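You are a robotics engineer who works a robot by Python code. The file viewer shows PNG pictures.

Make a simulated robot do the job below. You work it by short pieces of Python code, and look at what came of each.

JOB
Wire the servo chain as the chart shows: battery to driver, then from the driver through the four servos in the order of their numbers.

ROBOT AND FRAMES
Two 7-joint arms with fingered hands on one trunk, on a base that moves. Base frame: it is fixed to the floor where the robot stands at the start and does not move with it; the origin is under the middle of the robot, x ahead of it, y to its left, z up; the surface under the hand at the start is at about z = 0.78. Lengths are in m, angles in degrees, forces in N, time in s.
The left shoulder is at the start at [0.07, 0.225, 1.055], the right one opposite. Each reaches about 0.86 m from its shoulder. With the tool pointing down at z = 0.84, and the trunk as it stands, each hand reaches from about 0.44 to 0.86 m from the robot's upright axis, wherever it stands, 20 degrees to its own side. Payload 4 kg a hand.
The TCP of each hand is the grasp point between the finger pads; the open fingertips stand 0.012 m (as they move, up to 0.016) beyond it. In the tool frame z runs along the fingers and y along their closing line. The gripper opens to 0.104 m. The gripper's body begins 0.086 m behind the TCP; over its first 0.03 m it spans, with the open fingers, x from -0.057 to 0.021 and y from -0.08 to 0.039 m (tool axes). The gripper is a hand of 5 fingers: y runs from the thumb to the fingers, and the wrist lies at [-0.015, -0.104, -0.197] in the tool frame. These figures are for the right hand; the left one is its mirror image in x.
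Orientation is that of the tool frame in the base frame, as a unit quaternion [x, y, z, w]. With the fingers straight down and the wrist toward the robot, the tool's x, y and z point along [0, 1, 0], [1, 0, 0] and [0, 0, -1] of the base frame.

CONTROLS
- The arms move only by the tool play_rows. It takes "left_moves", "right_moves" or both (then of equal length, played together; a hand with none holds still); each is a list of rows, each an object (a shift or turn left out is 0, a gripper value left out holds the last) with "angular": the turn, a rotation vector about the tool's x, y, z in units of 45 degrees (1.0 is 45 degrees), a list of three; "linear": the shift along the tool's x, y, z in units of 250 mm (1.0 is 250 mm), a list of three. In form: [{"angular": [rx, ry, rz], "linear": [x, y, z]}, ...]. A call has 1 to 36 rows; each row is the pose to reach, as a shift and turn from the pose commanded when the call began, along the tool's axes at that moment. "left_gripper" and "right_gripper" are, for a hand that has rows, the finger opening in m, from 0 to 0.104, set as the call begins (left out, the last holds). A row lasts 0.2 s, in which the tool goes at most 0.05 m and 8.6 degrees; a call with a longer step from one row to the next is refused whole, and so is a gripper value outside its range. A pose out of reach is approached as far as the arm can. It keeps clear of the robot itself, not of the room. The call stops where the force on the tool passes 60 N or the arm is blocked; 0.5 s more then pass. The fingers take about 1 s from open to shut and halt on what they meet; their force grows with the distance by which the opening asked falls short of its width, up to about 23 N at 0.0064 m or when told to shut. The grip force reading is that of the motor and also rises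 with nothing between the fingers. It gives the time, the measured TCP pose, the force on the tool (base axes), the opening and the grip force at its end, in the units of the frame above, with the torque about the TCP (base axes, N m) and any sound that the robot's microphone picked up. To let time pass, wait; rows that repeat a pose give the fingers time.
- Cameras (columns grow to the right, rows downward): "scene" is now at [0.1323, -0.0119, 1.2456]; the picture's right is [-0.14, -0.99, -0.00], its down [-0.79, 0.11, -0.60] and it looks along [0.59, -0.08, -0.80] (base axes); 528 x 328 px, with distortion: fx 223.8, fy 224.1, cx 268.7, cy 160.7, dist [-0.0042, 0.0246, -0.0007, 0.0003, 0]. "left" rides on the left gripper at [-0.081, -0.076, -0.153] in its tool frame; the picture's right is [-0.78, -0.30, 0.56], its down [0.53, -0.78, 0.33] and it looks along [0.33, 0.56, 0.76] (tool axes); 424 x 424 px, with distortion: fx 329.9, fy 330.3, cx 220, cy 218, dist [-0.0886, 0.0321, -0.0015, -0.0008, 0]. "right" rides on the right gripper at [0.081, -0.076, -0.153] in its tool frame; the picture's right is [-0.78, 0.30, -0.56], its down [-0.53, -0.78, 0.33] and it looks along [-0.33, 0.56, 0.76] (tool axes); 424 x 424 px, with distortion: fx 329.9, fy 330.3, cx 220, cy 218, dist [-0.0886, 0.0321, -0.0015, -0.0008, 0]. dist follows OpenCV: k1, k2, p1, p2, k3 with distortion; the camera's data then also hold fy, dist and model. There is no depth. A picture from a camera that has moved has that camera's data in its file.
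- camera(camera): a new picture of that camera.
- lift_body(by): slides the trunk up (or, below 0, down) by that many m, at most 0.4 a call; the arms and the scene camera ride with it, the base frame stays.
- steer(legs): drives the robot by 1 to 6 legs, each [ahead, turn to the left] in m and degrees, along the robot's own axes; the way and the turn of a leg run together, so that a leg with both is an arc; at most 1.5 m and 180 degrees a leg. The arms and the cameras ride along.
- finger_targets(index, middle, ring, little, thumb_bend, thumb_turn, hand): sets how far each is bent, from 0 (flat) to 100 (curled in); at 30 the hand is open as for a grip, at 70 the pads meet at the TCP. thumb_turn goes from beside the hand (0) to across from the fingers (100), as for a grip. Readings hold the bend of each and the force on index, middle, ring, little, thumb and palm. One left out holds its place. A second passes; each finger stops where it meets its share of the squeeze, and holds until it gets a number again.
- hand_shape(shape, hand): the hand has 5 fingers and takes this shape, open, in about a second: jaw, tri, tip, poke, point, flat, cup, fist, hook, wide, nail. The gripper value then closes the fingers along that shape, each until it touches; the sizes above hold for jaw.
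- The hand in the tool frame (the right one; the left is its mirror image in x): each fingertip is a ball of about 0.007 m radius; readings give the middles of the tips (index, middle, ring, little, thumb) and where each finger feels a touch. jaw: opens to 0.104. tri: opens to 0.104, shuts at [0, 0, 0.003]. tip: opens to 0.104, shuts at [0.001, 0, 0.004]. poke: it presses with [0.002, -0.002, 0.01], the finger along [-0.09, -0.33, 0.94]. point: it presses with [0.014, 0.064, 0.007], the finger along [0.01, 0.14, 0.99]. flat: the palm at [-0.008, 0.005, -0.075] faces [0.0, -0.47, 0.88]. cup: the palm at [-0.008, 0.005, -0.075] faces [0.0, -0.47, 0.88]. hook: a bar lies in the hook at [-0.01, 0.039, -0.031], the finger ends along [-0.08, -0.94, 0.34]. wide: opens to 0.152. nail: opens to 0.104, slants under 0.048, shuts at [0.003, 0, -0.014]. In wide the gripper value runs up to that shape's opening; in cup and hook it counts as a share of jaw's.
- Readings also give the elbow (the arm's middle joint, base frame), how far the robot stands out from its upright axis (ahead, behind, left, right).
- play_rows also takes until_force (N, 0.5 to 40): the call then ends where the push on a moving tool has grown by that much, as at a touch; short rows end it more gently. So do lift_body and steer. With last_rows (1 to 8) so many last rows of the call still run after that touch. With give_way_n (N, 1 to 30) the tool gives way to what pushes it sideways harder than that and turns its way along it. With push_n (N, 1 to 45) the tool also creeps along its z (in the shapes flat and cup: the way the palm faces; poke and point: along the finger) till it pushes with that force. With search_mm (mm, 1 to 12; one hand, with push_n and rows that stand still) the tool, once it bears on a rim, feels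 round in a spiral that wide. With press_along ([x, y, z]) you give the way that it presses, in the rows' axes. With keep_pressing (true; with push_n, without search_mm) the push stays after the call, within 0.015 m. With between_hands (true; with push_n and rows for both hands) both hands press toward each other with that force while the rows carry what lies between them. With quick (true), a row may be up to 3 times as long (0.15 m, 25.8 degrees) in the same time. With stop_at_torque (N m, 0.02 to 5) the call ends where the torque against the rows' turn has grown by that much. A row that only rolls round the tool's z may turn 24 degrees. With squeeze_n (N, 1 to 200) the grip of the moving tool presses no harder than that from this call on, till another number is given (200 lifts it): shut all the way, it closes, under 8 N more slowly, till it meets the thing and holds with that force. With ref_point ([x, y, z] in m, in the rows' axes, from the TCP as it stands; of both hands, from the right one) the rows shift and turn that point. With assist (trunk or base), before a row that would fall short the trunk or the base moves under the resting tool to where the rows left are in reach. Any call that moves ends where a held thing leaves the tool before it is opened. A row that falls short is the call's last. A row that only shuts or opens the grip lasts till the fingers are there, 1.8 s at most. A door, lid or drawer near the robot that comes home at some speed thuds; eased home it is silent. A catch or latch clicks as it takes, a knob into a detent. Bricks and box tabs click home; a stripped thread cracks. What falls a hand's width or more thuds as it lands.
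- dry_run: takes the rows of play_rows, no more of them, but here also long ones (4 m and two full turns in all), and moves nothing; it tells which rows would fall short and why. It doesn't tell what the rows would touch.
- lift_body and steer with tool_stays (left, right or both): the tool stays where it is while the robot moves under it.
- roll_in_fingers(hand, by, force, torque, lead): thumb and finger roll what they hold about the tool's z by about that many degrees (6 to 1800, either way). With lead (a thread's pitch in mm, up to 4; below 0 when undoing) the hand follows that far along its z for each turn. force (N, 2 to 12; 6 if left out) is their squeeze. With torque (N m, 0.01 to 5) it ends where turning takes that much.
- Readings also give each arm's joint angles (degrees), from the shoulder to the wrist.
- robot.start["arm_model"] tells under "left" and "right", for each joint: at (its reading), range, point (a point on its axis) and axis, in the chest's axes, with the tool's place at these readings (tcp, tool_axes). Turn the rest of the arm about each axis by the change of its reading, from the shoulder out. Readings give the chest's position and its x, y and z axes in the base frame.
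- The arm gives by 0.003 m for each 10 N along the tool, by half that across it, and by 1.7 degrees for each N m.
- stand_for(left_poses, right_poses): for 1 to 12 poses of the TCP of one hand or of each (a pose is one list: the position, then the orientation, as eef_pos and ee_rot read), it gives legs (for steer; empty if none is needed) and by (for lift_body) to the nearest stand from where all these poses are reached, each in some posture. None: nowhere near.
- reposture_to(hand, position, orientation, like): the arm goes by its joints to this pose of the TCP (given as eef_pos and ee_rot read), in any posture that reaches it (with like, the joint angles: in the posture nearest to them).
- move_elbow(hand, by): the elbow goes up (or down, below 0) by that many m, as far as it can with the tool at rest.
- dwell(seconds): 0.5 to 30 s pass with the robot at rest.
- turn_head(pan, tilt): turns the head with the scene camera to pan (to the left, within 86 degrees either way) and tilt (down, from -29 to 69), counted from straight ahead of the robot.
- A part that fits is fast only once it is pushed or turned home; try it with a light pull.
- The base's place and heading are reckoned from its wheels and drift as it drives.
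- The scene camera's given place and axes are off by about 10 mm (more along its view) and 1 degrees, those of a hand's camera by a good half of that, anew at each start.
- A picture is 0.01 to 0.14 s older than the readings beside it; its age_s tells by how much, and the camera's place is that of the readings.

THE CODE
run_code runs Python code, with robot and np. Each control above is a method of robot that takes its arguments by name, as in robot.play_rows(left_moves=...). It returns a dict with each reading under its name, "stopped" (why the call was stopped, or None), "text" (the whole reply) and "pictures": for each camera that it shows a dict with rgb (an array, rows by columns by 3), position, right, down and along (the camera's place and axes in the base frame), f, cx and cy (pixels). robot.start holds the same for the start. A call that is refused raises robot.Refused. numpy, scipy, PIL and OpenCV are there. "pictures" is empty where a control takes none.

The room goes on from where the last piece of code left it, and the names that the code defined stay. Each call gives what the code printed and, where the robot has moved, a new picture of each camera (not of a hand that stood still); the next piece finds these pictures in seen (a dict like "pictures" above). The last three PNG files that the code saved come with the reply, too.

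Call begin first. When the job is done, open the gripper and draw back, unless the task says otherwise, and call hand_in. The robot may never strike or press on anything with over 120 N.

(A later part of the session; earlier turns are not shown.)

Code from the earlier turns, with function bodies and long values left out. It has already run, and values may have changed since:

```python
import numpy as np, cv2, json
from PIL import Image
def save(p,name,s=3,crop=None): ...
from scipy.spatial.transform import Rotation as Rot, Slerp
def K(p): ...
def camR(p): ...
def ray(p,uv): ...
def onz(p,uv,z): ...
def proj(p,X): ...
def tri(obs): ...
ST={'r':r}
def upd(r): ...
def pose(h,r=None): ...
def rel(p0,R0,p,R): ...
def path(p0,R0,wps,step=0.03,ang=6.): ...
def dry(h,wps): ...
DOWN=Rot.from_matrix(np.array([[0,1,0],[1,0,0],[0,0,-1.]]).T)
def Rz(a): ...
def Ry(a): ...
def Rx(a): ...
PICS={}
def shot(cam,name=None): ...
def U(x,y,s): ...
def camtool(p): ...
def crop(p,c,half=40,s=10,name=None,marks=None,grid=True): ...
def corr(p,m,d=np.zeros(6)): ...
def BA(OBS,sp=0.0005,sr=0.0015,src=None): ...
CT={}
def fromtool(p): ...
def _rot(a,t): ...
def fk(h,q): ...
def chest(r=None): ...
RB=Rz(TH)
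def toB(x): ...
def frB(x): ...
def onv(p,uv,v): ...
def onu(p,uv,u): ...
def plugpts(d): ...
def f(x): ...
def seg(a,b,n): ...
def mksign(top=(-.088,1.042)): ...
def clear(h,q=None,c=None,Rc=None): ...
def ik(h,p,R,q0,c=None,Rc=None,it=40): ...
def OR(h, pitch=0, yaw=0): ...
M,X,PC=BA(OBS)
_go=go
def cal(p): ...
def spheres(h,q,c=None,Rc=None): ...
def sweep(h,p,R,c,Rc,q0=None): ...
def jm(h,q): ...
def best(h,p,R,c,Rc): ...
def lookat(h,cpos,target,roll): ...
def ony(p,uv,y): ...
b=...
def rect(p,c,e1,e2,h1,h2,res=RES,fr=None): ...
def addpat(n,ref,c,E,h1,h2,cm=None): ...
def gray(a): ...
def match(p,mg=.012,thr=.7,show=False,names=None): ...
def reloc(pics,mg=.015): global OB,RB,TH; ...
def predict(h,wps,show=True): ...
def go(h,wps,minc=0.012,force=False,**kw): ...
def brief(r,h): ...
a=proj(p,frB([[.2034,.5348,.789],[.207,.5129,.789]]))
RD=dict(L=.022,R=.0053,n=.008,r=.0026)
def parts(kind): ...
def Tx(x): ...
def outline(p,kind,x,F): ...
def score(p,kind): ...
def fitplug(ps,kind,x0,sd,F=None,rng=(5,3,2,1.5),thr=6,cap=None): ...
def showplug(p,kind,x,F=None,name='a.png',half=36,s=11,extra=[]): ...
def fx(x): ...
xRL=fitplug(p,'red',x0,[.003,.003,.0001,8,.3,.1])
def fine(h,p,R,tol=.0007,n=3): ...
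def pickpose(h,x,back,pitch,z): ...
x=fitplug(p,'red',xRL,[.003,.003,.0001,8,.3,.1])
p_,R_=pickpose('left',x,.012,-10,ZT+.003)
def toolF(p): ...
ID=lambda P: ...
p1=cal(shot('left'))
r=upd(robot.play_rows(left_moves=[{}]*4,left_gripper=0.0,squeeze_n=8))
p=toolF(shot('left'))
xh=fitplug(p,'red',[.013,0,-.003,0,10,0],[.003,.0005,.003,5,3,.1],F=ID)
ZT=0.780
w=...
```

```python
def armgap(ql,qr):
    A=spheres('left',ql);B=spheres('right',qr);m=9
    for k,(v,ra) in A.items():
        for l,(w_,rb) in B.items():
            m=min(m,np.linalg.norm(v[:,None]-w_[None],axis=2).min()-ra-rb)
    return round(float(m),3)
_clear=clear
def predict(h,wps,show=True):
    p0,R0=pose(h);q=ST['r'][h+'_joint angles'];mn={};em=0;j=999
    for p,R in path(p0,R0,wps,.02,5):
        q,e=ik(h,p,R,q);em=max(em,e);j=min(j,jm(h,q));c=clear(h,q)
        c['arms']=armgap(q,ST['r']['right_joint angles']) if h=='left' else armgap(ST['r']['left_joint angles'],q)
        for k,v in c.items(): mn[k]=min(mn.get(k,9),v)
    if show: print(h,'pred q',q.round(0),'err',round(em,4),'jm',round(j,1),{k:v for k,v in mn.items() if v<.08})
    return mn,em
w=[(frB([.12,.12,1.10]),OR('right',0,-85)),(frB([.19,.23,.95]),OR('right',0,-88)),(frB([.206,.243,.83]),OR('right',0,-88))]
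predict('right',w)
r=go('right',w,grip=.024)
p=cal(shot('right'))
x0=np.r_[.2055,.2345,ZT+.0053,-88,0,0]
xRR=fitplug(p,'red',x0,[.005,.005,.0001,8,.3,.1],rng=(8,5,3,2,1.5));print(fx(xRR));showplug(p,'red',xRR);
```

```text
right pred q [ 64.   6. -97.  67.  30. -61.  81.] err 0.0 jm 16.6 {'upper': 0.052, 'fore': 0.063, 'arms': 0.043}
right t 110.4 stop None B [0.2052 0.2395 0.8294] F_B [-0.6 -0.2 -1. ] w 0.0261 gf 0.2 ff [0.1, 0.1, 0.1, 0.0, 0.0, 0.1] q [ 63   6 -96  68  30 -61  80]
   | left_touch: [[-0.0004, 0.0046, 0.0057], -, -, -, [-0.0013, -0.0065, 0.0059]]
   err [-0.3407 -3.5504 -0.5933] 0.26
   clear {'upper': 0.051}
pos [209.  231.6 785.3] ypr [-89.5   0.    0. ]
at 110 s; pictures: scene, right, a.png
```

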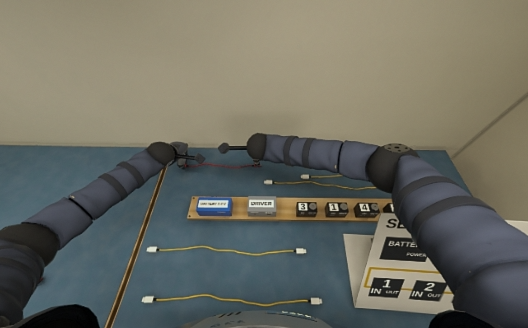

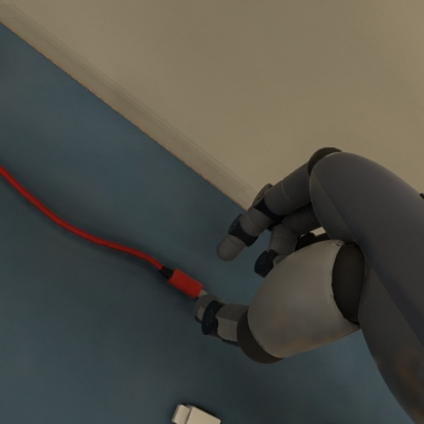

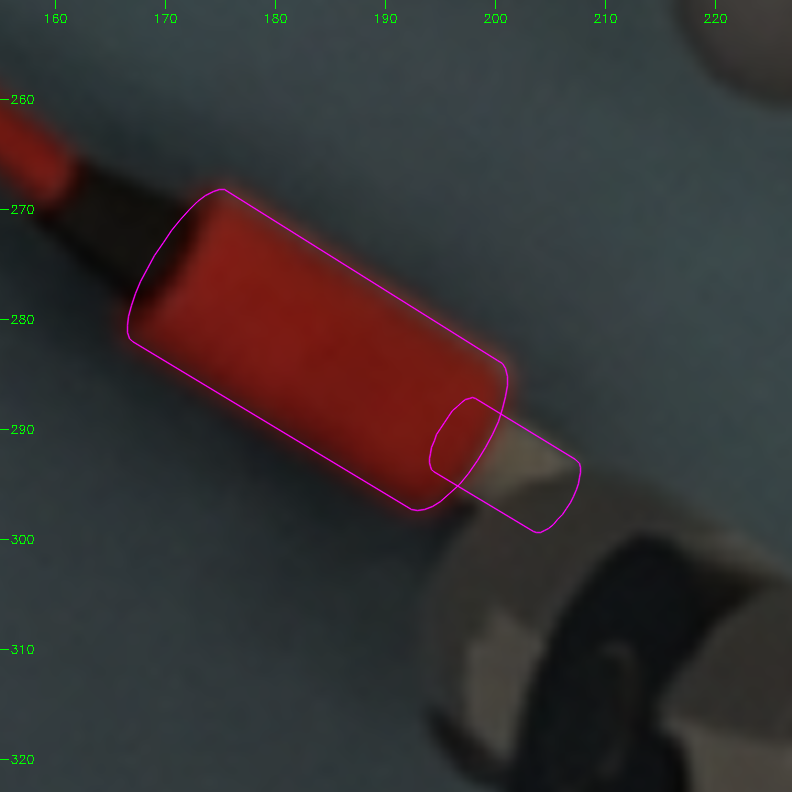

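```python
p_,R_=pickpose('right',xRR,.012,0,ZT+.018)
r=go('right',[(p_,R_)],quiet=True);print(fine('right',p_,R_))
p=cal(shot('right'));x=fitplug(p,'red',xRR,[.003,.003,.0001,8,.3,.1]);print(fx(x))
p_,R_=pickpose('right',x,.012,0,ZT+.005)
r=go('right',[(p_,R_)],step=.002,until_force=2.0)
r=upd(robot.play_rows(right_moves=[{}]*4,right_gripper=0.0,squeeze_n=8));brief(r,'right');print(r['right_fingertips'])
def go2(wl,wr,n=None,step=.02,ang=5,quiet=False,minc=.012,**kw):
    PL=[pose('left')];PR=[pose('right')]
    for (a,b) in zip(wl,wr):
        m=max(len(path(*PL[-1],[a],step,ang)),len(path(*PR[-1],[b],step,ang)))
        for P,(p,R) in ((PL,a),(PR,b)):
            pa,Ra=P[-1];R=Ra if R is None else R;rv=(Ra.inv()*R).as_rotvec()
            P+= [(pa+(np.array(p)-pa)*i/m,Ra*Rot.from_rotvec(rv*i/m)) for i in range(1,m+1)]
    ql,qr=ST['r']['left_joint angles'],ST['r']['right_joint angles'];mn={};em=0;dm=0
    for a,b in zip(PL,PR):
        ql,e1=ik('left',*a,ql);qr,e2=ik('right',*b,qr);em=max(em,e1,e2);dm=max(dm,np.linalg.norm(a[0]-b[0]))
        c={'L'+k:v for k,v in clear('left',ql).items()};c.update({'R'+k:v for k,v in clear('right',qr).items()});c['arms']=armgap(ql,qr)
        for k,v in c.items(): mn[k]=min(mn.get(k,9),v)
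    print('pred',ql.round(),qr.round(),'ik',round(em,4),'maxdist',round(dm,3),{k:v for k,v in mn.items() if v<.06})
    if kw.pop('dry',False): return
    if min(mn.values())<minc or em>.002: raise RuntimeError('guard')
    PL,PR=PL[1:],PR[1:]
    while PL:
        a,PL,b,PR=PL[:36],PL[36:],PR[:36],PR[36:]
        r=upd(robot.play_rows(left_moves=[rel(*pose('left'),p,R) for p,R in a],right_moves=[rel(*pose('right'),p,R) for p,R in b],**kw))
        if r['stopped'] or 'out of reach' in r['text']:
            brief(r,'left');brief(r,'right');raise RuntimeError('stopped')
    if not quiet: brief(r,'left');brief(r,'right')
    return r
pl,pr=pose('left')[0],pose('right')[0]
r=go2([(pl+[0,0,.008],None),(pl+RB.apply([0,-.01,.03]),None)],[(pr+[0,0,.008],None),(pr+RB.apply([0,.0,.03]),None)],step=.006,squeeze_n=15)
print(r['left_fingertips'],r['right_fingertips'])
crop(shot('left'),(215,285),45,9,'a.png');crop(shot('right'),(220,275),45,9,'b.png');
```

```text
[ 0.2557  0.1131 -0.3933]
pos [208.5 231.2 785.3] ypr [-89.3   0.    0. ]
right t 115.0 stop stopped in row 7 (right hand): the force on the tool changed by as much as was asked; the commanded pose now lies on the row's line, as far along as the tool got B [0.2092 0.2454 0.7921] F_B [ 0.1  0.6 -0.9] w 0.0201 gf 8.3 ff [1.3, 0.0, 0.1, 0.0, 1.2, 0.1] q [ 59   2 -96  59  27 -56  80]
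   | left_touch: [[-0.0011, 0.004, 0.0069], -, -, -, [-0.0009, -0.0061, 0.006]]
   | right_touch: [[0.0018, 0.0062, 0.0051], -, -, -, [0.0014, -0.0034, 0.0045]]
   | stopped in row 7 (right hand): the force on the tool changed by as much as was asked; the commanded pose now lies on the row's line, as far along as the tool got
   err [0.5866 2.3261 3.6067] 0.34
   clear {'upper': 0.031, 'fore': 0.042}
right t 116.1 stop None B [0.2087 0.2445 0.7929] F_B [-0.   0.6  2.4] w 0.0125 gf 5.0 ff [2.6, 0.1, 0.0, 0.0, 2.7, 0.1] q [ 60   2 -96  59  27 -56  80]
   | left_mean force: [0.23, -0.06, 1.42]
   | left_touch: [[-0.0015, 0.0044, 0.0059], -, -, -, [-0.001, -0.0062, 0.0057]]
   | right_mean force: [-0.24, -0.17, 1.06]
   | right_touch: [[0.0009, 0.0056, 0.0053], -, -, -, [0.0011, -0.0046, 0.0051]]
[[0.002, 0.0111, 0.0031], [-0.0087, -0.0045, -0.0535], [-0.0254, -0.0047, -0.0619], [-0.0364, -0.0072, -0.0667], [-0.0003, -0.0101, 0.0015]]
pred [ 34.  42. -51.  84.  21. -57.  40.] [ 62.   4. -95.  65.  29. -61.  80.] ik 0.0 maxdist 0.274 {'Rupper': 0.031, 'Rfore': 0.042, 'arms': 0.012}
left t 118.0 stop None B [0.2033 0.5099 0.8232] F_B [ 0.4  0.1 -0.6] w 0.0045 gf 4.4 ff [3.7, 0.0, 0.0, 0.0, 3.5, 0.0] q [ 34  42 -51  84  21 -57  40]
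   | left_touch: [[-0.001, 0.0039, 0.0059], -, -, -, [-0.0004, -0.0058, 0.0048]]
   | right_touch: [[0.0006, 0.0052, 0.0061], -, -, -, [0.0008, -0.0043, 0.0058]]
right t 118.0 stop None B [0.2091 0.2457 0.8229] F_B [0.2 0.6 0.1] w 0.0083 gf 4.5 ff [2.8, 0.1, 0.0, 0.0, 2.8, 0.0] q [ 62   4 -95  64  28 -61  80]
   | left_touch: [[-0.001, 0.0039, 0.0059], -, -, -, [-0.0004, -0.0058, 0.0048]]
   | right_touch: [[0.0006, 0.0052, 0.0061], -, -, -, [0.0008, -0.0043, 0.0058]]
[[-0.0013, 0.0079, 0.0054], [0.0075, -0.0036, -0.0521], [0.0251, -0.0063, -0.0601], [0.037, -0.0066, -0.0664], [-0.0009, -0.0111, 0.0017]] [[0.0008, 0.0099, 0.0046], [-0.0089, -0.0037, -0.0517], [-0.0248, -0.0064, -0.0603], [-0.0369, -0.0072, -0.0646], [0.0007, -0.0082, 0.0025]]
at 118 s; pictures: scene, right, left, a.png, b.png
```

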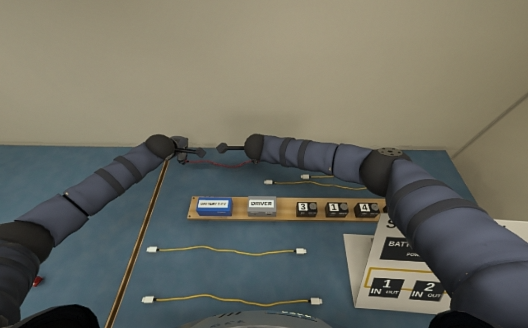

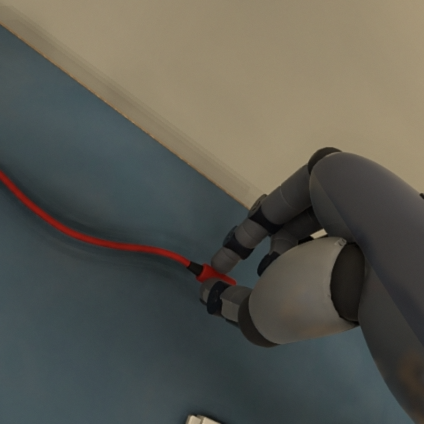

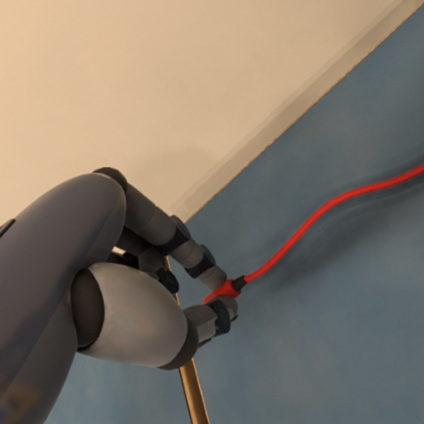

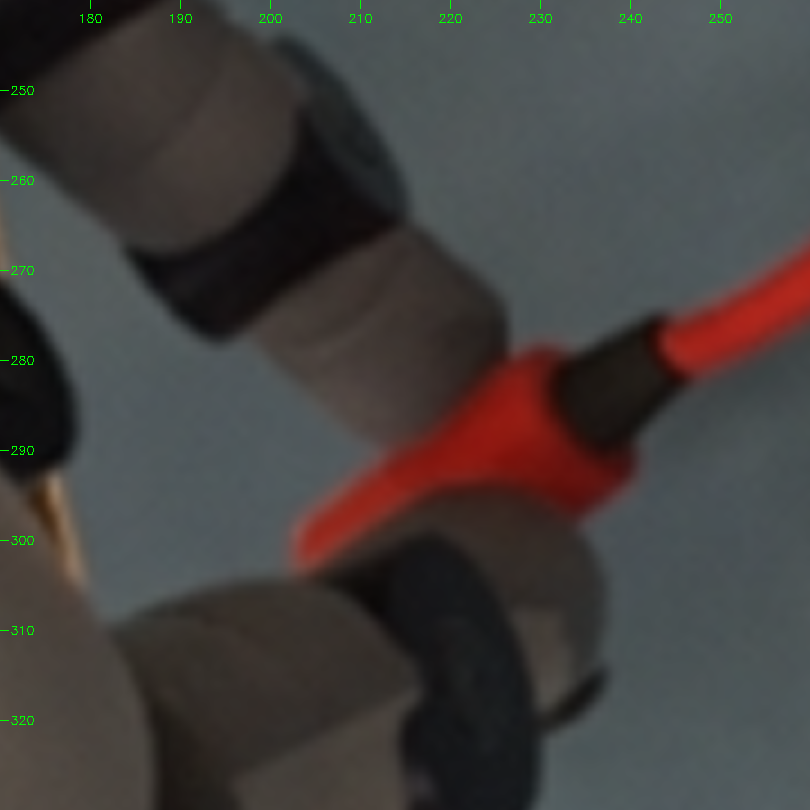

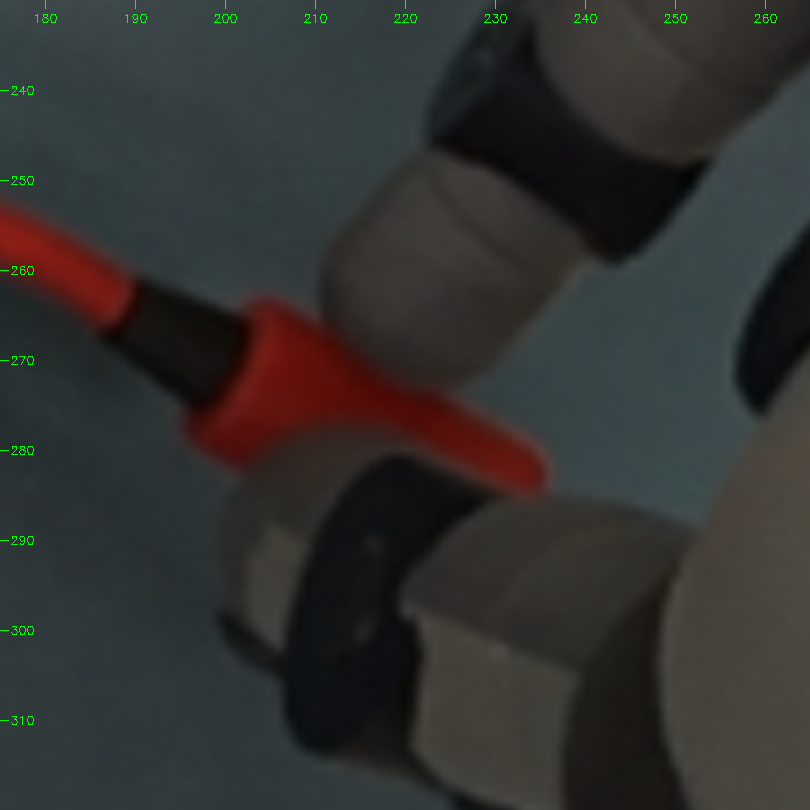

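```python
save(p,'c.png',1.5)
r=upd(robot.play_rows(left_moves=[{}]*5,right_moves=[{}]*5,left_gripper=0.0,right_gripper=0.0,squeeze_n=14));brief(r,'left');brief(r,'right')
print(r['left_fingertips'][0],r['left_fingertips'][4],r['right_fingertips'][0],r['right_fingertips'][4])
Image.fromarray(np.hstack([crop(shot('left'),(215,285),35,8),crop(shot('right'),(220,275),35,8)])).save('a.png')
```

```text
left t 119.2 stop None B [0.2036 0.5097 0.823 ] F_B [ 0.4  0.7 -0.4] w 0.0047 gf 5.2 ff [3.8, 0.1, 0.0, 0.0, 3.6, 0.0] q [ 34  42 -51  84  21 -57  40]
   | left_mean force: [-0.04, 0.1, 0.13]
   | left_touch: [[-0.0011, 0.0042, 0.0064], -, -, -, [-0.0006, -0.0059, 0.0057]]
   | right_mean force: [0.04, 0.15, -0.14]
   | right_touch: [[0.001, 0.0044, 0.0058], -, -, -, [0.0001, -0.0044, 0.0054]]
right t 119.2 stop None B [0.2093 0.2456 0.8225] F_B [-0.6  0.4  0. ] w 0.0084 gf 5.6 ff [3.2, 0.0, 0.0, 0.0, 3.1, 0.0] q [ 62   4 -95  64  28 -61  80]
   | left_mean force: [-0.04, 0.1, 0.13]
   | left_touch: [[-0.0011, 0.0042, 0.0064], -, -, -, [-0.0006, -0.0059, 0.0057]]
   | right_mean force: [0.04, 0.15, -0.14]
   | right_touch: [[0.001, 0.0044, 0.0058], -, -, -, [0.0001, -0.0044, 0.0054]]
[-0.0013, 0.0079, 0.0054] [0.0006, -0.0109, 0.0018] [0.0008, 0.0099, 0.0046] [0.0007, -0.0082, 0.0025]
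at 119 s; pictures: scene, c.png, a.png
```

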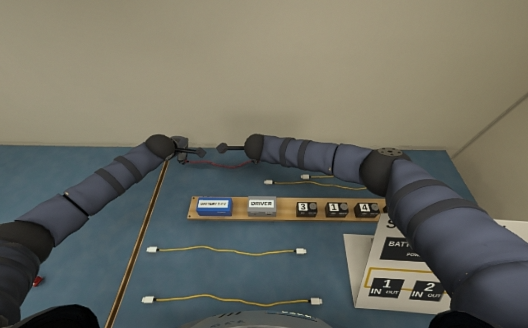

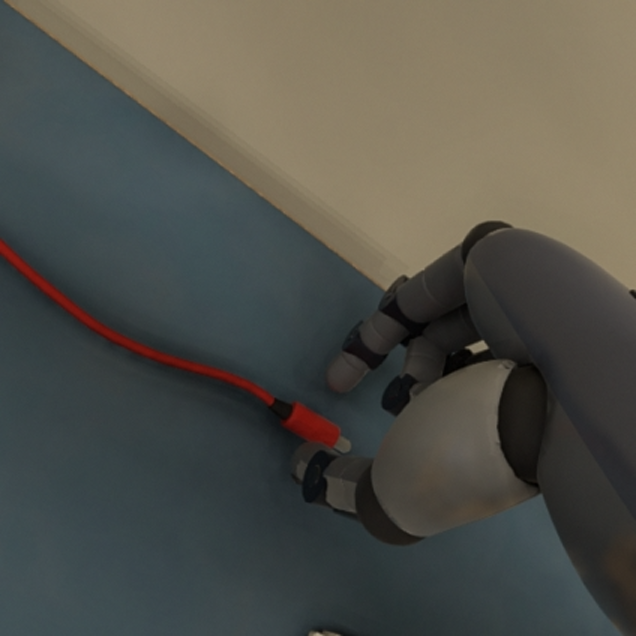

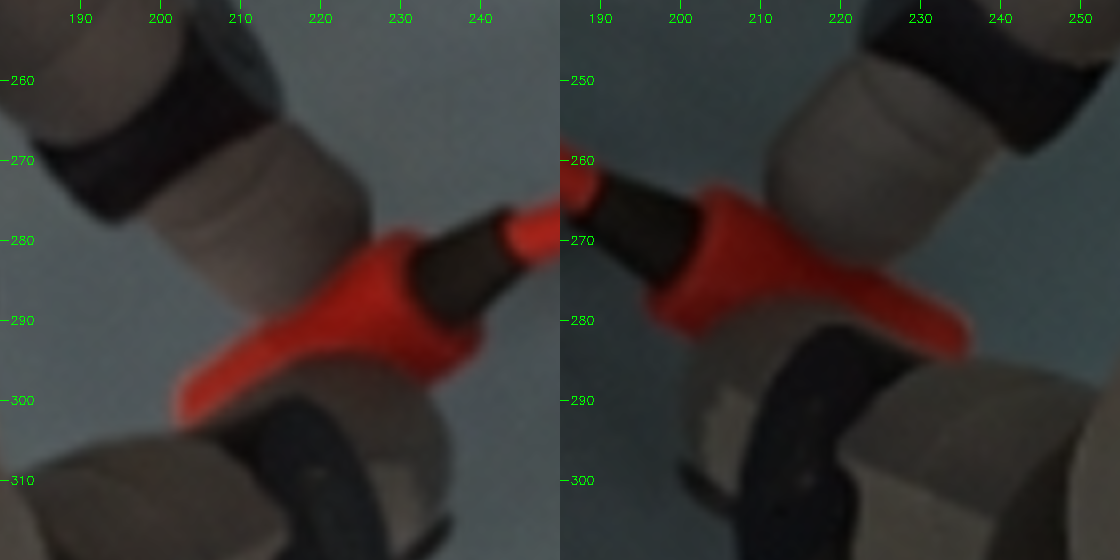

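```python
wl=[(frB([.20,.505,.90]),OR('left',-10,80)),(frB([.12,.46,.96]),OR('left',-10,50)),(frB([-.02,.39,.96]),OR('left',-10,20)),(frB([-.05,.344,.86]),OR('left',-10,0))]
wr=[(frB([.205,.255,.90]),OR('right',0,-80)),(frB([.12,.25,.96]),OR('right',0,-50)),(frB([-.02,.22,.96]),OR('right',-10,-30)),(frB([-.04,.21,.88]),OR('right',-20,-25))]
r=go2(wl,wr,minc=.011)
a=shot('left');b=shot('right');save(a,'a.png',2);save(b,'b.png',2)
```

```text
pred [ 29.  61. -67. 124.  64. -43. -40.] [  65.   26. -112.  126.   10.  -67.   49.] ik 0.0 maxdist 0.264 {'Rupper': 0.043, 'Rfore': 0.027, 'arms': 0.012}
left t 121.9 stop stopped in row 12 (right hand): the held thing left the tool; the commanded pose is now the measured one B [0.1334 0.4674 0.951 ] F_B [ 1.1 -0.1  0.6] w 0.0029 gf 8.6 ff [0.0, 0.0, 0.0, 0.0, 0.0, 0.0] q [ 39  61 -51 112  52 -55   8]
   | heard: thud, thud
   | stopped in row 12 (right hand): the held thing left the tool; the commanded pose is now the measured one
right t 121.9 stop stopped in row 12 (right hand): the held thing left the tool; the commanded pose is now the measured one B [0.1336 0.2495 0.9508] F_B [-0.2  0.  -0.8] w 0.0 gf 8.2 ff [0.0, 0.1, 0.0, 0.1, 0.0, 0.0] q [ 74  21 -94  98  44 -58  54]
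   | heard: thud, thud
   | stopped in row 12 (right hand): the held thing left the tool; the commanded pose is now the measured one
Traceback (most recent call last):
  File "code32", line 4, in <module>
    r=go2(wl,wr,minc=.011)
  File "code30", line 28, in go2
    brief(r,'left');brief(r,'right');raise RuntimeError('stopped')
                                     ^^^^^^^^^^^^^^^^^^^^^^^^^^^^^
RuntimeError: stopped
at 122 s; pictures: scene, right, left
```

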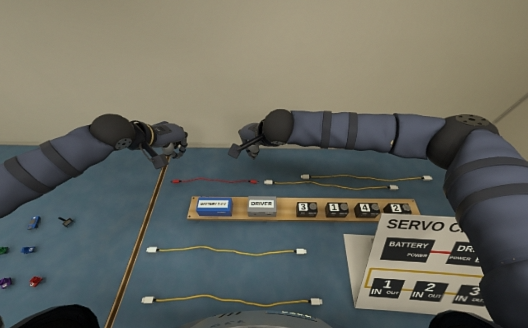

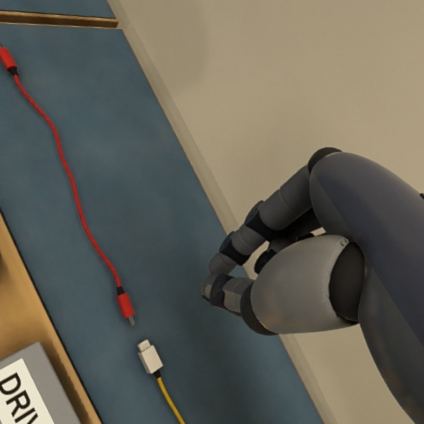

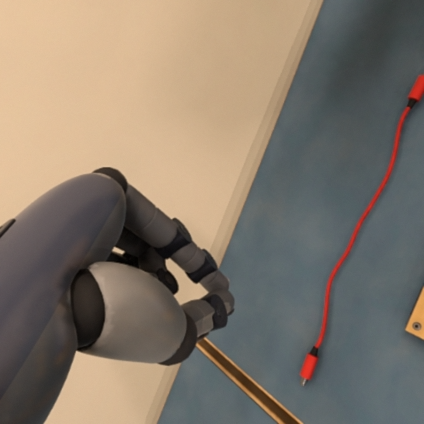

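```python
pl=cal(shot('left'));pr_=cal(shot('right'))
gl=toB(onz(pl,(306,376),ZT+.0053));gl2=toB(onz(pl,(312,356),ZT+.0053));print(gl,gl2)
gr=toB(onz(pr_,(129,316),ZT+.0053));gr2=toB(onz(pr_,(122,294),ZT+.0053));print(gr,gr2)
yaw=lambda a,b:np.degrees(np.arctan2(a[1]-b[1],a[0]-b[0]))
xRL=fitplug(pl,'red',np.r_[gl,yaw(gl,gl2),0,0],[.005,.005,.0001,10,.3,.1]);xRR=fitplug(pr_,'red',np.r_[gr,yaw(gr,gr2),0,0],[.005,.005,.0001,10,.3,.1]);print(fx(xRL),fx(xRR))
r=upd(robot.play_rows(left_moves=[{}]*2,right_moves=[{}]*2,left_gripper=0.03,right_gripper=0.03))
r=upd(robot.hand_shape(shape='nail',hand='left'))
NT={'left':np.array([-.002,0,-.0143]),'right':np.array([.002,0,-.0143])}
def pickpose(h,x,back,pitch,z,off=None):
    R=OR(h,pitch,x[3]); g=np.array(x[:3])-Rz(x[3]).apply([back,0,0]); g[2]=z
    return frB(g)-R.apply(NT[h] if off is None else off),R
p_,R_=pickpose('left',xRL,.012,0,ZT+.025)
r=go('left',[(p_+[0,0,.04],R_),(p_,R_)],grip=.022);print(fine('left',p_,R_));print(r['left_fingertips'])
p=cal(shot('left'));xRL=fitplug(p,'red',xRL,[.003,.003,.0001,8,.3,.1]);print(fx(xRL));showplug(p,'red',xRL,half=50,s=8);
```

```text
[0.1349 0.5417 0.785 ] [0.1374 0.522  0.785 ]
[0.1373 0.2425 0.785 ] [0.1408 0.2644 0.785 ]
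pos [135.9 542.6 785. ] ypr [94.4 -0.   0. ] pos [137.4 243.  785. ] ypr [-97.   0.  -0.]
left t 126.7 stop None B [0.1368 0.5328 0.7926] F_B [ 0.2 -0.1  0.8] w 0.0208 gf 0.0 ff [0.0, 0.0, 0.1, 0.0, 0.0, 0.1] q [ 21  51 -46  92  24 -47  48]
   err [0.1797 0.2057 1.9067] 0.33
[ 0.5797 -0.5943  0.0067]
[[-0.0015, 0.0179, -0.013], [0.0094, -0.0041, -0.047], [0.025, -0.0075, -0.0558], [0.0356, -0.0087, -0.0627], [-0.0011, -0.0192, -0.0149]]
pos [133.1 543.6 785. ] ypr [94.4 -0.   0. ]
at 128 s; pictures: scene, right, left, a.png
```

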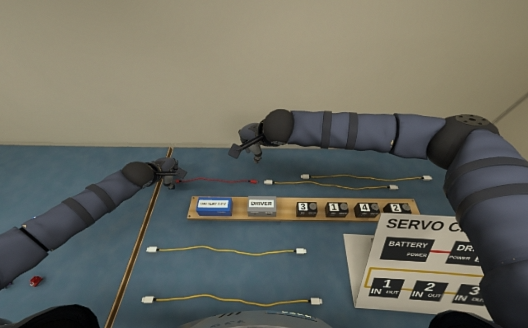

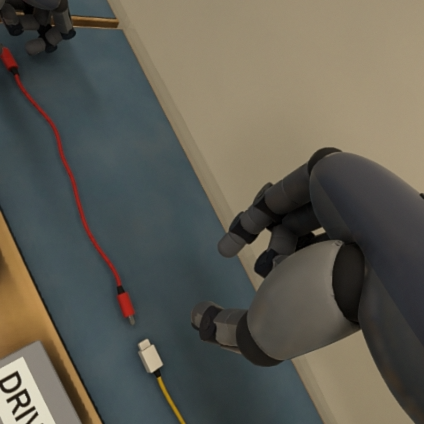

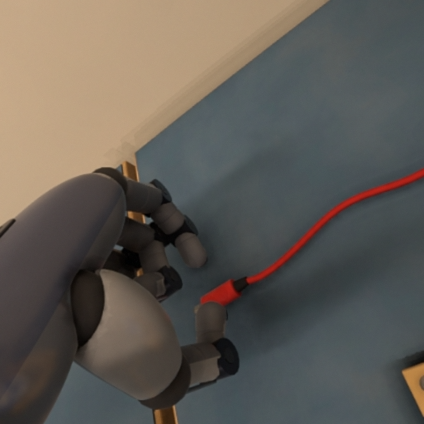

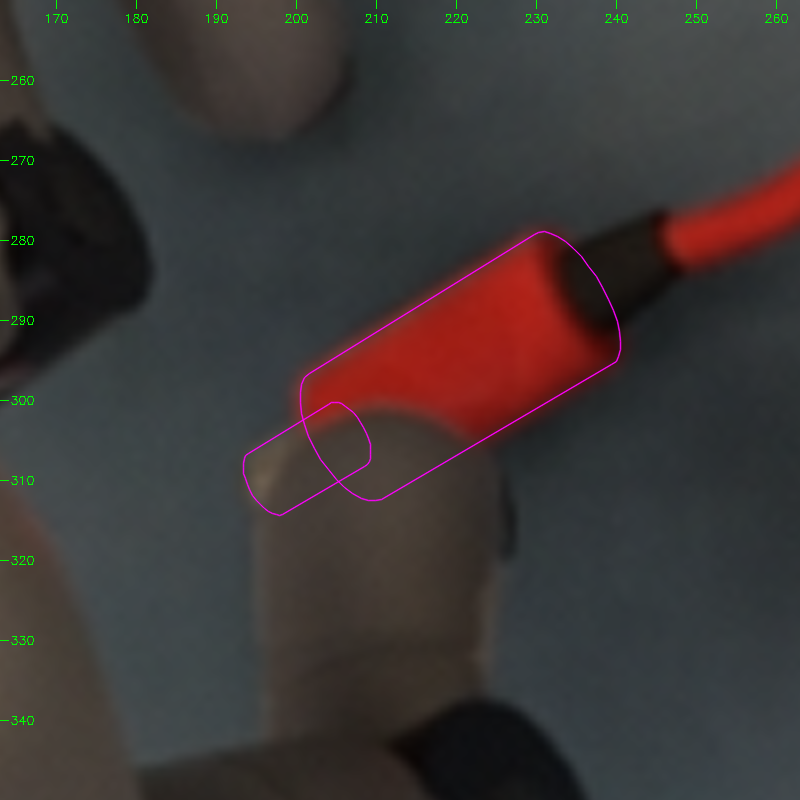

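```python
def still(h,n=3,**kw):
    if 'grip' in kw: kw[h+'_gripper']=kw.pop('grip')
    return upd(robot.play_rows(**{h+'_moves':[{}]*n},**kw))
def tips(h): f=ST['r'][h+'_fingertips'];print('   tips',f[0],f[4],'bend',ST['r'][h+'_bend'])
p_,R_=pickpose('left',xRL,.012,0,ZT+.012)
r=go('left',[(p_,R_)],step=.005,quiet=True);print(fine('left',p_,R_))
r=still('left',6,push_n=3);brief(r,'left');tips('left')
r=still('left',6,grip=0.,squeeze_n=5,push_n=3);brief(r,'left');tips('left')
a=crop(shot('left'),(205,285),40,7)
r=go('left',[(pose('left')[0]+[0,0,.012],None)],step=.006);tips('left')
r=still('left',5,grip=0.,squeeze_n=20);brief(r,'left');tips('left')
b=crop(shot('left'),(205,285),40,7)
Image.fromarray(np.hstack([a,b])).save('a.png')
```

```text
[0.9263 0.64   1.1067]
left t 132.3 stop None B [0.1345 0.5344 0.7729] F_B [-0.  -0.2  2.2] w 0.0216 gf 0.1 ff [1.8, 0.0, 0.0, 0.0, 0.8, 0.1] q [ 19  50 -46  90  22 -45  48]
   | left_mean force: [0.09, 0.05, 0.75]
   | left_touch: [[-0.0068, 0.0129, -0.0073], -, -, -, [-0.0016, -0.0196, -0.0075]]
   | right_mean force: [-0.21, 0.09, -0.1]
   tips [-0.0026, 0.0178, -0.0139] [-0.0011, -0.0192, -0.0149] bend [72.0, 93.0, 95.0, 96.0, 50.0, 100.0]
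left t 134.0 stop None B [0.1346 0.5343 0.7717] F_B [ 1.3 -0.1  2.9] w 0.0079 gf 4.5 ff [5.0, 0.1, 0.1, 0.1, 2.6, 0.1] q [ 19  50 -46  90  22 -45  48]
   | left_mean force: [1.21, 0.7, 2.59]
   | left_touch: [[-0.0049, 0.0084, -0.0105], -, -, -, [-0.0038, -0.0077, -0.0132]]
   | right_mean force: [0.07, 0.05, -0.03]
   tips [-0.0031, 0.0093, -0.0149] [-0.0022, -0.0129, -0.0158] bend [75.0, 97.0, 99.0, 100.0, 50.0, 100.0]
left t 135.0 stop None B [0.1337 0.5343 0.7835] F_B [ 0.4 -0.8  0.2] w 0.0059 gf 5.1 ff [3.8, 0.0, 0.1, 0.0, 3.7, 0.0] q [ 19  50 -45  92  23 -46  48]
   | left_touch: [[-0.0022, 0.0046, -0.0133], -, -, -, [-0.0025, -0.0074, -0.0124]]
   err [-0.9 -0.2 -0.2] 0.16
   tips [-0.0037, 0.0089, -0.0138] [-0.0033, -0.0129, -0.0152] bend [75.0, 100.0, 100.0, 100.0, 50.0, 100.0]
left t 136.2 stop None B [0.1337 0.5341 0.7832] F_B [-0.2 -0.3  0. ] w 0.0043 gf 20.4 ff [17.2, 0.1, 0.0, 0.1, 17.3, 0.0] q [ 19  50 -45  92  23 -46  48]
   | left_mean force: [0.08, 0.13, 0.07]
   | left_touch: [[-0.0015, 0.0037, -0.0113], -, -, -, [-0.0028, -0.0073, -0.0128]]
   | right_mean force: [-0.21, -0.15, -0.05]
   tips [-0.0036, 0.0082, -0.0129] [-0.0023, -0.0113, -0.016] bend [75.0, 100.0, 100.0, 100.0, 50.0, 100.0]
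at 136 s; pictures: scene, left, a.png
```

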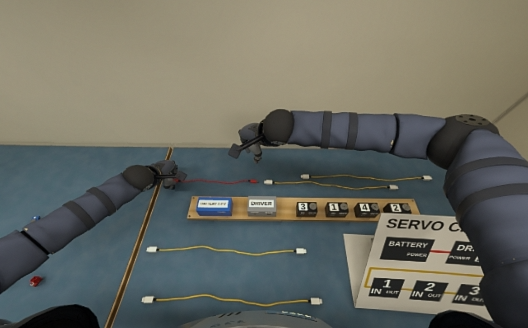

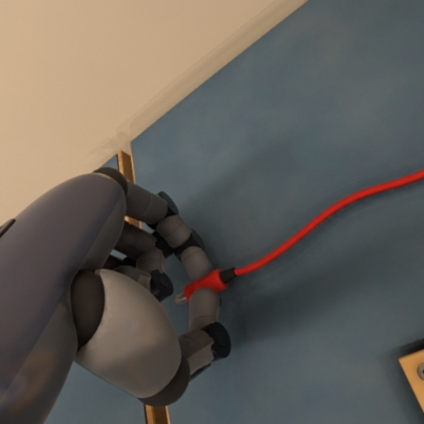

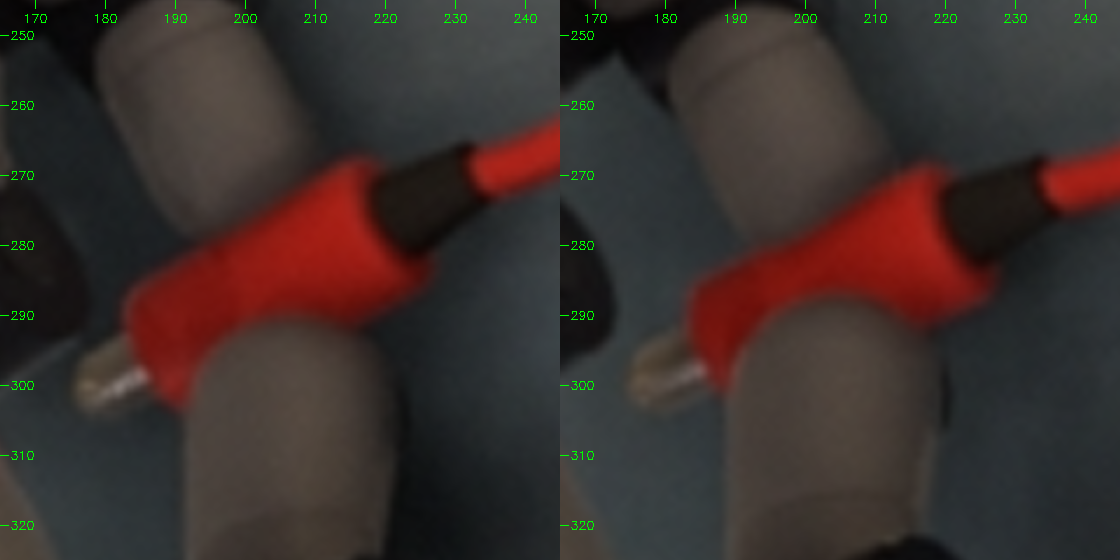

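```python
def inhand(h,kind,x0=None,name='a.png',pitch=0,sd=(.003,.0005,.002,6,4,3),show=True):
    p=toolF(shot(h))
    if x0 is None: x0=[.012,.001 if h=='left' else -.001,.011,0,-pitch,0]
    x=fitplug(p,kind,x0,sd,F=ID,rng=(6,4,2,1.5));print('   inhand',fx(x))
    return x,(showplug(p,kind,x,F=ID,half=32,s=9,name=name) if show else None)
xl0,a=inhand('left','red',name=None)
r=upd(robot.hand_shape(shape='nail',hand='right'))
r=upd(robot.move_elbow(hand='right',by=0.05));brief(r,'right');print(r['right_elbow'])
p_,R_=pickpose('right',xRR,.012,0,ZT+.025)
w=[(p_+[0,0,.05],R_),(p_,R_)];predict('right',w+[(p_-[0,0,.02],R_)])
r=go('right',w,grip=.022);print(fine('right',p_,R_));tips('right')
p=cal(shot('right'));xRR=fitplug(p,'red',xRR,[.003,.003,.0001,8,.3,.1]);print(fx(xRR));showplug(p,'red',xRR,half=50,s=8,name='b.png');
xl1,b=inhand('left','red',name=None)
Image.fromarray(np.hstack([a,b])).save('a.png')
```

```text
inhand pos [10.1  1.1 12.9] ypr [-3.6 -2.2 -0. ]
right t 138.1 stop None B [0.1326 0.2504 0.9511] F_B [-0.5  0.4 -0.6] w 0.1042 gf 0.2 ff [0.1, 0.0, 0.1, 0.1, 0.0, 0.0] q [  85   19 -107   98   48  -50   63]
   | left_touch: [[-0.0025, 0.0041, -0.0113], -, -, -, [-0.0032, -0.006, -0.0128]]
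[0.6022, -0.4097, 1.2394]
right pred q [  61.    2. -109.   71.   26.  -67.  103.] err 0.0002 jm 24.9 {'upper': 0.036, 'fore': 0.047, 'arms': 0.04}
right t 140.5 stop None B [0.138  0.2529 0.7911] F_B [-0.  -0.2 -0.6] w 0.0214 gf 0.2 ff [0.0, 0.0, 0.1, 0.0, 0.0, 0.0] q [  63    3 -108   73   27  -69  102]
   | left_touch: [[-0.0017, 0.0037, -0.0118], -, -, -, [-0.0032, -0.0059, -0.0128]]
   err [-0.6038 -0.0776  0.4067] 0.38
   clear {'upper': 0.045, 'fore': 0.056}
[-0.1038 -0.6776  0.1067]
   tips [0.0035, 0.0178, -0.0143] [0.0023, -0.0185, -0.015] bend [72.0, 93.0, 95.0, 96.0, 50.0, 100.0]
pos [138.2 241.7 785. ] ypr [-97.3   0.    0. ]
   inhand pos [10.5  1.2 11.8] ypr [-1.3 -2.4 -0. ]
at 142 s; pictures: scene, right, b.png, a.png
```

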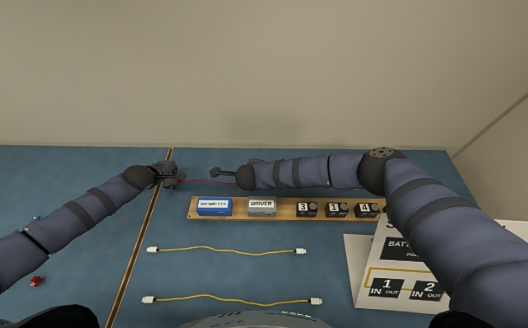

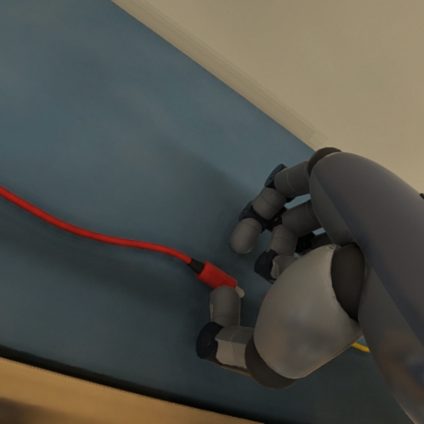

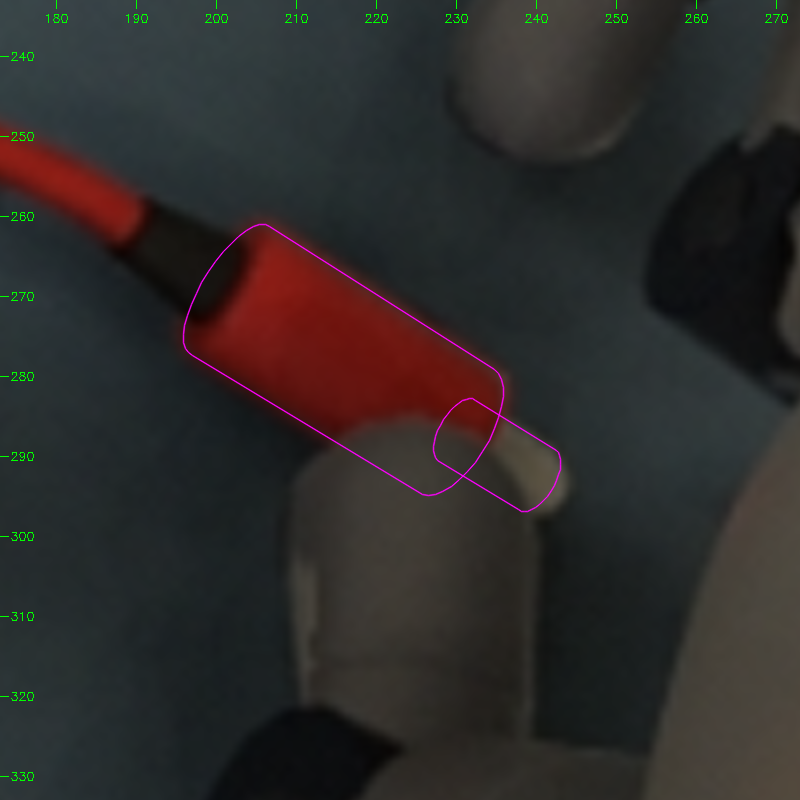

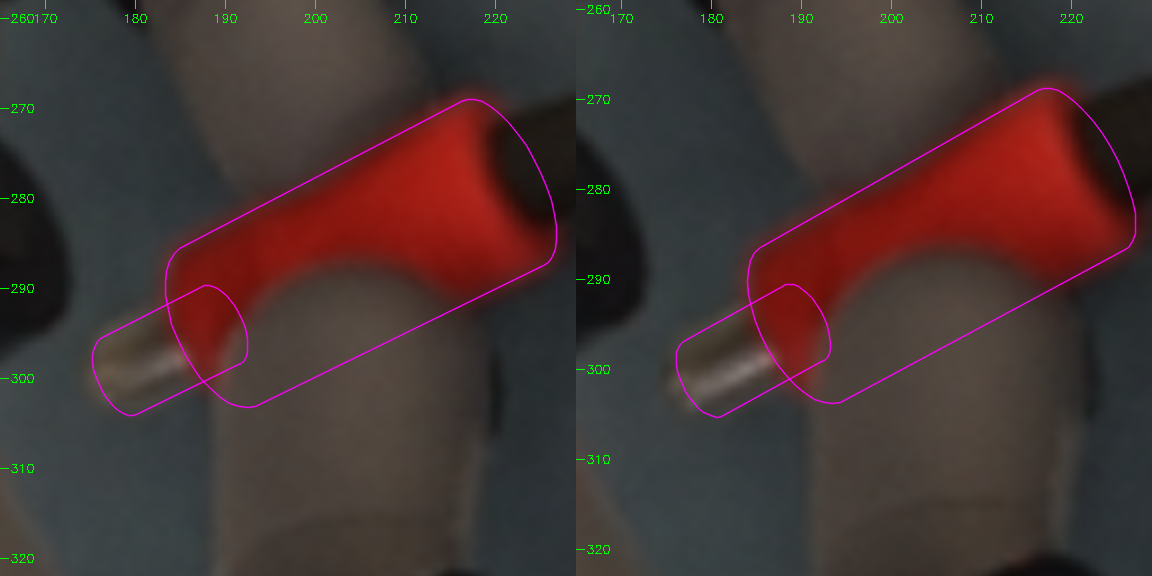

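```python
RD['n']=.0087
def grab(h,x,back,pitch,sq=20,lift=.012):
    p_,R_=pickpose(h,x,back,pitch,ZT+.012)
    r=go(h,[(p_,R_)],step=.005,quiet=True);fine(h,p_,R_)
    r=still(h,6,push_n=3);tips(h)
    r=still(h,6,grip=0.,squeeze_n=5,push_n=3);brief(r,h)
    r=go(h,[(pose(h)[0]+[0,0,lift],None)],step=.006,quiet=True)
    r=still(h,5,grip=0.,squeeze_n=sq);brief(r,h);tips(h)
    return r
r=grab('right',xRR,.012,0)
xr0,a=inhand('right','red',name=None)
pl,pr=toB(pose('left')[0]),toB(pose('right')[0])
r=go2([(frB([.17,.51,.79]),OR('left',0,65))],[(frB([.17,.275,.79]),OR('right',0,-65))],step=.01,ang=3)
xl,b=inhand('left','red',xl1,name=None);xr,c=inhand('right','red',xr0,name=None)
Image.fromarray(np.hstack([a,c,b])).save('a.png')
```

```text
tips [0.0035, 0.0178, -0.0143] [0.0023, -0.0185, -0.015] bend [72.0, 93.0, 95.0, 96.0, 50.0, 100.0]
right t 146.7 stop None B [0.1389 0.253  0.7726] F_B [ 0.1 -0.8  2.7] w 0.0072 gf 4.5 ff [5.2, 0.0, 0.0, 0.0, 4.0, 0.1] q [  61    2 -108   70   26  -67  102]
   | left_mean force: [0.08, 0.01, -0.11]
   | left_touch: [[-0.0019, 0.0027, -0.0111], -, -, -, [-0.0018, -0.0068, -0.0129]]
   | right_mean force: [1.55, -0.2, 3.1]
   | right_touch: [[0.0033, 0.0073, -0.0114], -, -, -, [0.0028, -0.0071, -0.0138]]
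right t 148.8 stop None B [0.1383 0.251  0.7836] F_B [ 0.6 -0.6 -0.4] w 0.0048 gf 19.8 ff [17.5, 0.0, 0.0, 0.1, 17.5, 0.1] q [  62    3 -107   72   26  -69  102]
   | left_mean force: [0.15, -0.18, -0.02]
   | left_touch: [[-0.0017, 0.0029, -0.0102], -, -, -, [-0.0015, -0.0068, -0.0129]]
   | right_mean force: [0.12, 0.2, -0.34]
   | right_touch: [[0.0027, 0.0028, -0.0116], -, -, -, [0.0031, -0.006, -0.0133]]
   tips [0.0045, 0.0079, -0.0143] [0.0025, -0.0099, -0.016] bend [75.0, 100.0, 100.0, 100.0, 50.0, 100.0]
   inhand pos [ 9.2 -1.  14.1] ypr [ 4.3 -3.4 -0. ]
pred [ 36.  51. -60.  79.  61. -33.  -1.] [  67.    4. -112.   67.   35.  -41.   73.] ik 0.0002 maxdist 0.283 {'Rupper': 0.038, 'Rfore': 0.049, 'arms': 0.04}
left t 151.5 stop None B [0.1704 0.5113 0.7888] F_B [-0.3 -0.6 -0.9] w 0.004 gf 20.2 ff [19.2, 0.1, 0.0, 0.0, 18.0, 0.1] q [ 35  51 -59  79  61 -33  -1]
   | left_touch: [[-0.0012, 0.0032, -0.0099], -, -, -, [-0.0025, -0.0071, -0.0133]]
   | right_touch: [[0.0028, 0.0035, -0.0115], -, -, -, [0.0032, -0.0055, -0.0127]]
right t 151.5 stop None B [0.1708 0.2747 0.791 ] F_B [-0.9 -0.6  0.7] w 0.0045 gf 20.6 ff [16.5, 0.0, 0.0, 0.0, 16.6, 0.0] q [  67    4 -111   67   35  -41   72]
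   | left_touch: [[-0.0012, 0.0032, -0.0099], -, -, -, [-0.0025, -0.0071, -0.0133]]
   | right_touch: [[0.0028, 0.0035, -0.0115], -, -, -, [0.0032, -0.0055, -0.0127]]
   inhand pos [10.7  1.6 11.3] ypr [-0.  -3.3  0. ]
   inhand pos [ 8.9 -1.2 14.3] ypr [ 4.5 -3.8 -0.1]
at 151 s; pictures: scene, right, left, a.png
```

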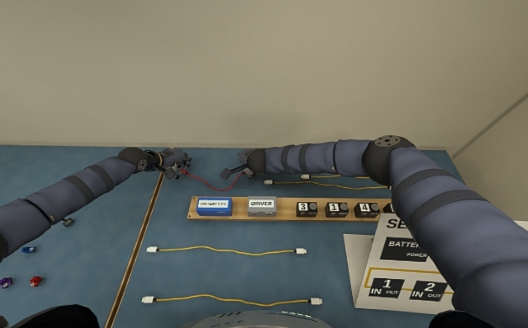

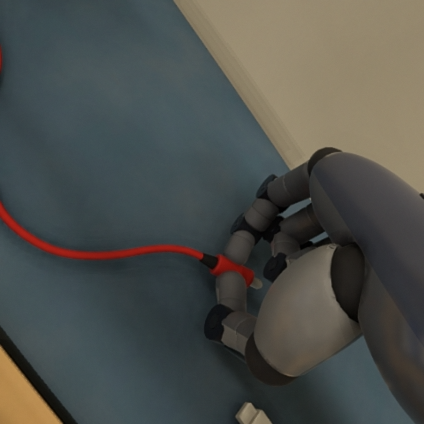

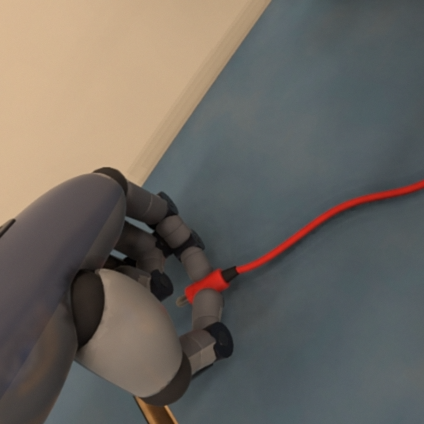

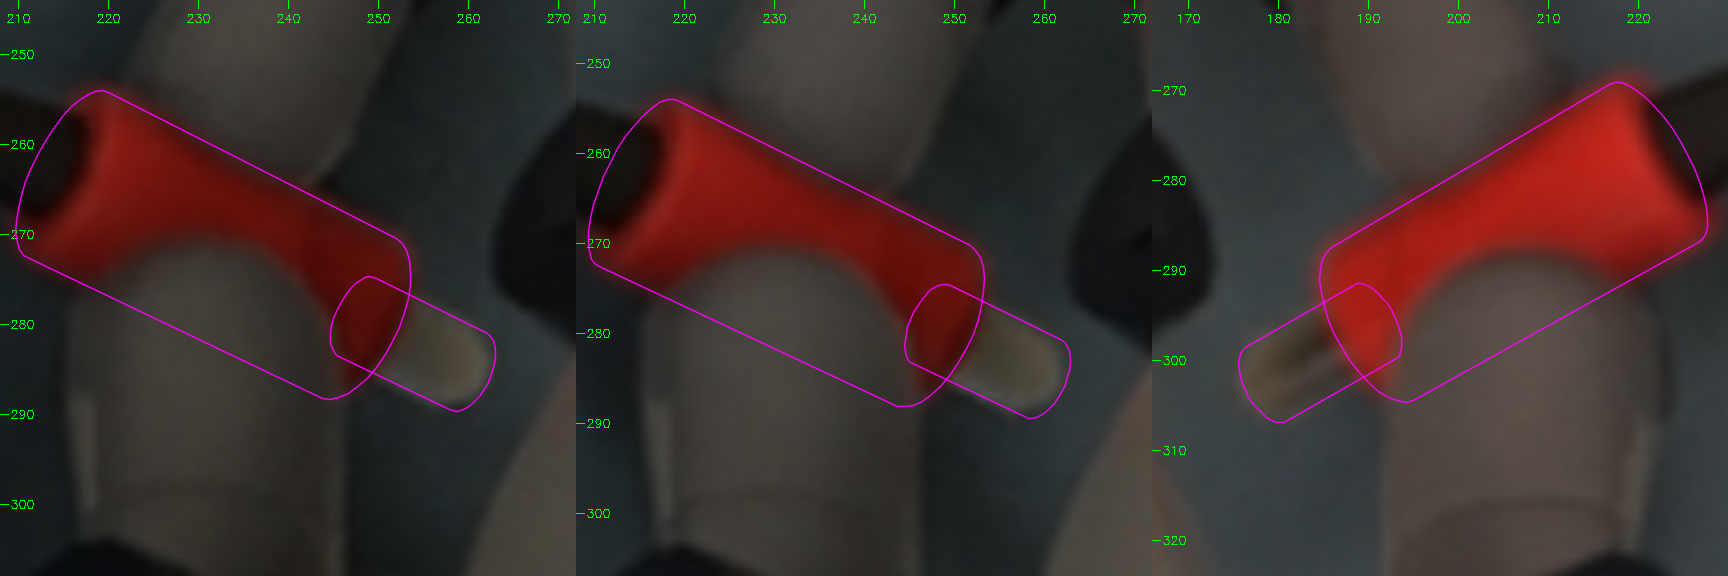

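```python
wl=[(frB([.17,.50,.86]),OR('left',0,55)),(frB([.12,.46,.92]),OR('left',0,40)),(frB([-.02,.39,.92]),OR('left',0,15)),(frB([-.04,.344,.84]),OR('left',0,0))]
wr=[(frB([.17,.28,.86]),OR('right',0,-55)),(frB([.12,.26,.92]),OR('right',0,-45)),(frB([-.02,.22,.92]),OR('right',-10,-30)),(frB([-.04,.21,.86]),OR('right',-15,-25))]
r=go2(wl,wr,step=.018,ang=4)
xl,b=inhand('left','red',xl,name=None);xr,c=inhand('right','red',xr,name=None)
Image.fromarray(np.hstack([b,c])).save('a.png')
save(shot('right'),'b.png',2)
```

```text
pred [ 34.  56. -69. 113.  79. -48. -46.] [  75.   23. -123.  123.   11.  -57.   62.] ik 0.0 maxdist 0.237 {'Rfore': 0.042, 'arms': 0.046}
left t 156.8 stop None B [-0.0392  0.3437  0.8421] F_B [ 0.7 -0.3  0.4] w 0.004 gf 19.8 ff [19.1, 0.0, 0.0, 0.0, 17.9, 0.1] q [ 35  56 -69 114  79 -49 -46]
   | left_touch: [[-0.0012, 0.0036, -0.01], -, -, -, [-0.0018, -0.0064, -0.0135]]
   | right_touch: [[0.0017, 0.0045, -0.0125], -, -, -, [0.0022, -0.006, -0.0125]]
right t 156.8 stop None B [-0.0395  0.21    0.8595] F_B [0.8 0.3 0. ] w 0.0039 gf 19.4 ff [17.6, 0.1, 0.0, 0.0, 16.7, 0.0] q [  75   23 -124  123   11  -57   63]
   | left_touch: [[-0.0012, 0.0036, -0.01], -, -, -, [-0.0018, -0.0064, -0.0135]]
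   | right_touch: [[0.0017, 0.0045, -0.0125], -, -, -, [0.0022, -0.006, -0.0125]]
   inhand pos [10.6  2.  10.6] ypr [ 1.9 -2.4  0.3]
   inhand pos [11.6 -1.4 12.5] ypr [ 1.2 -5.   0.1]
at 157 s; pictures: scene, right, left, a.png, b.png
```

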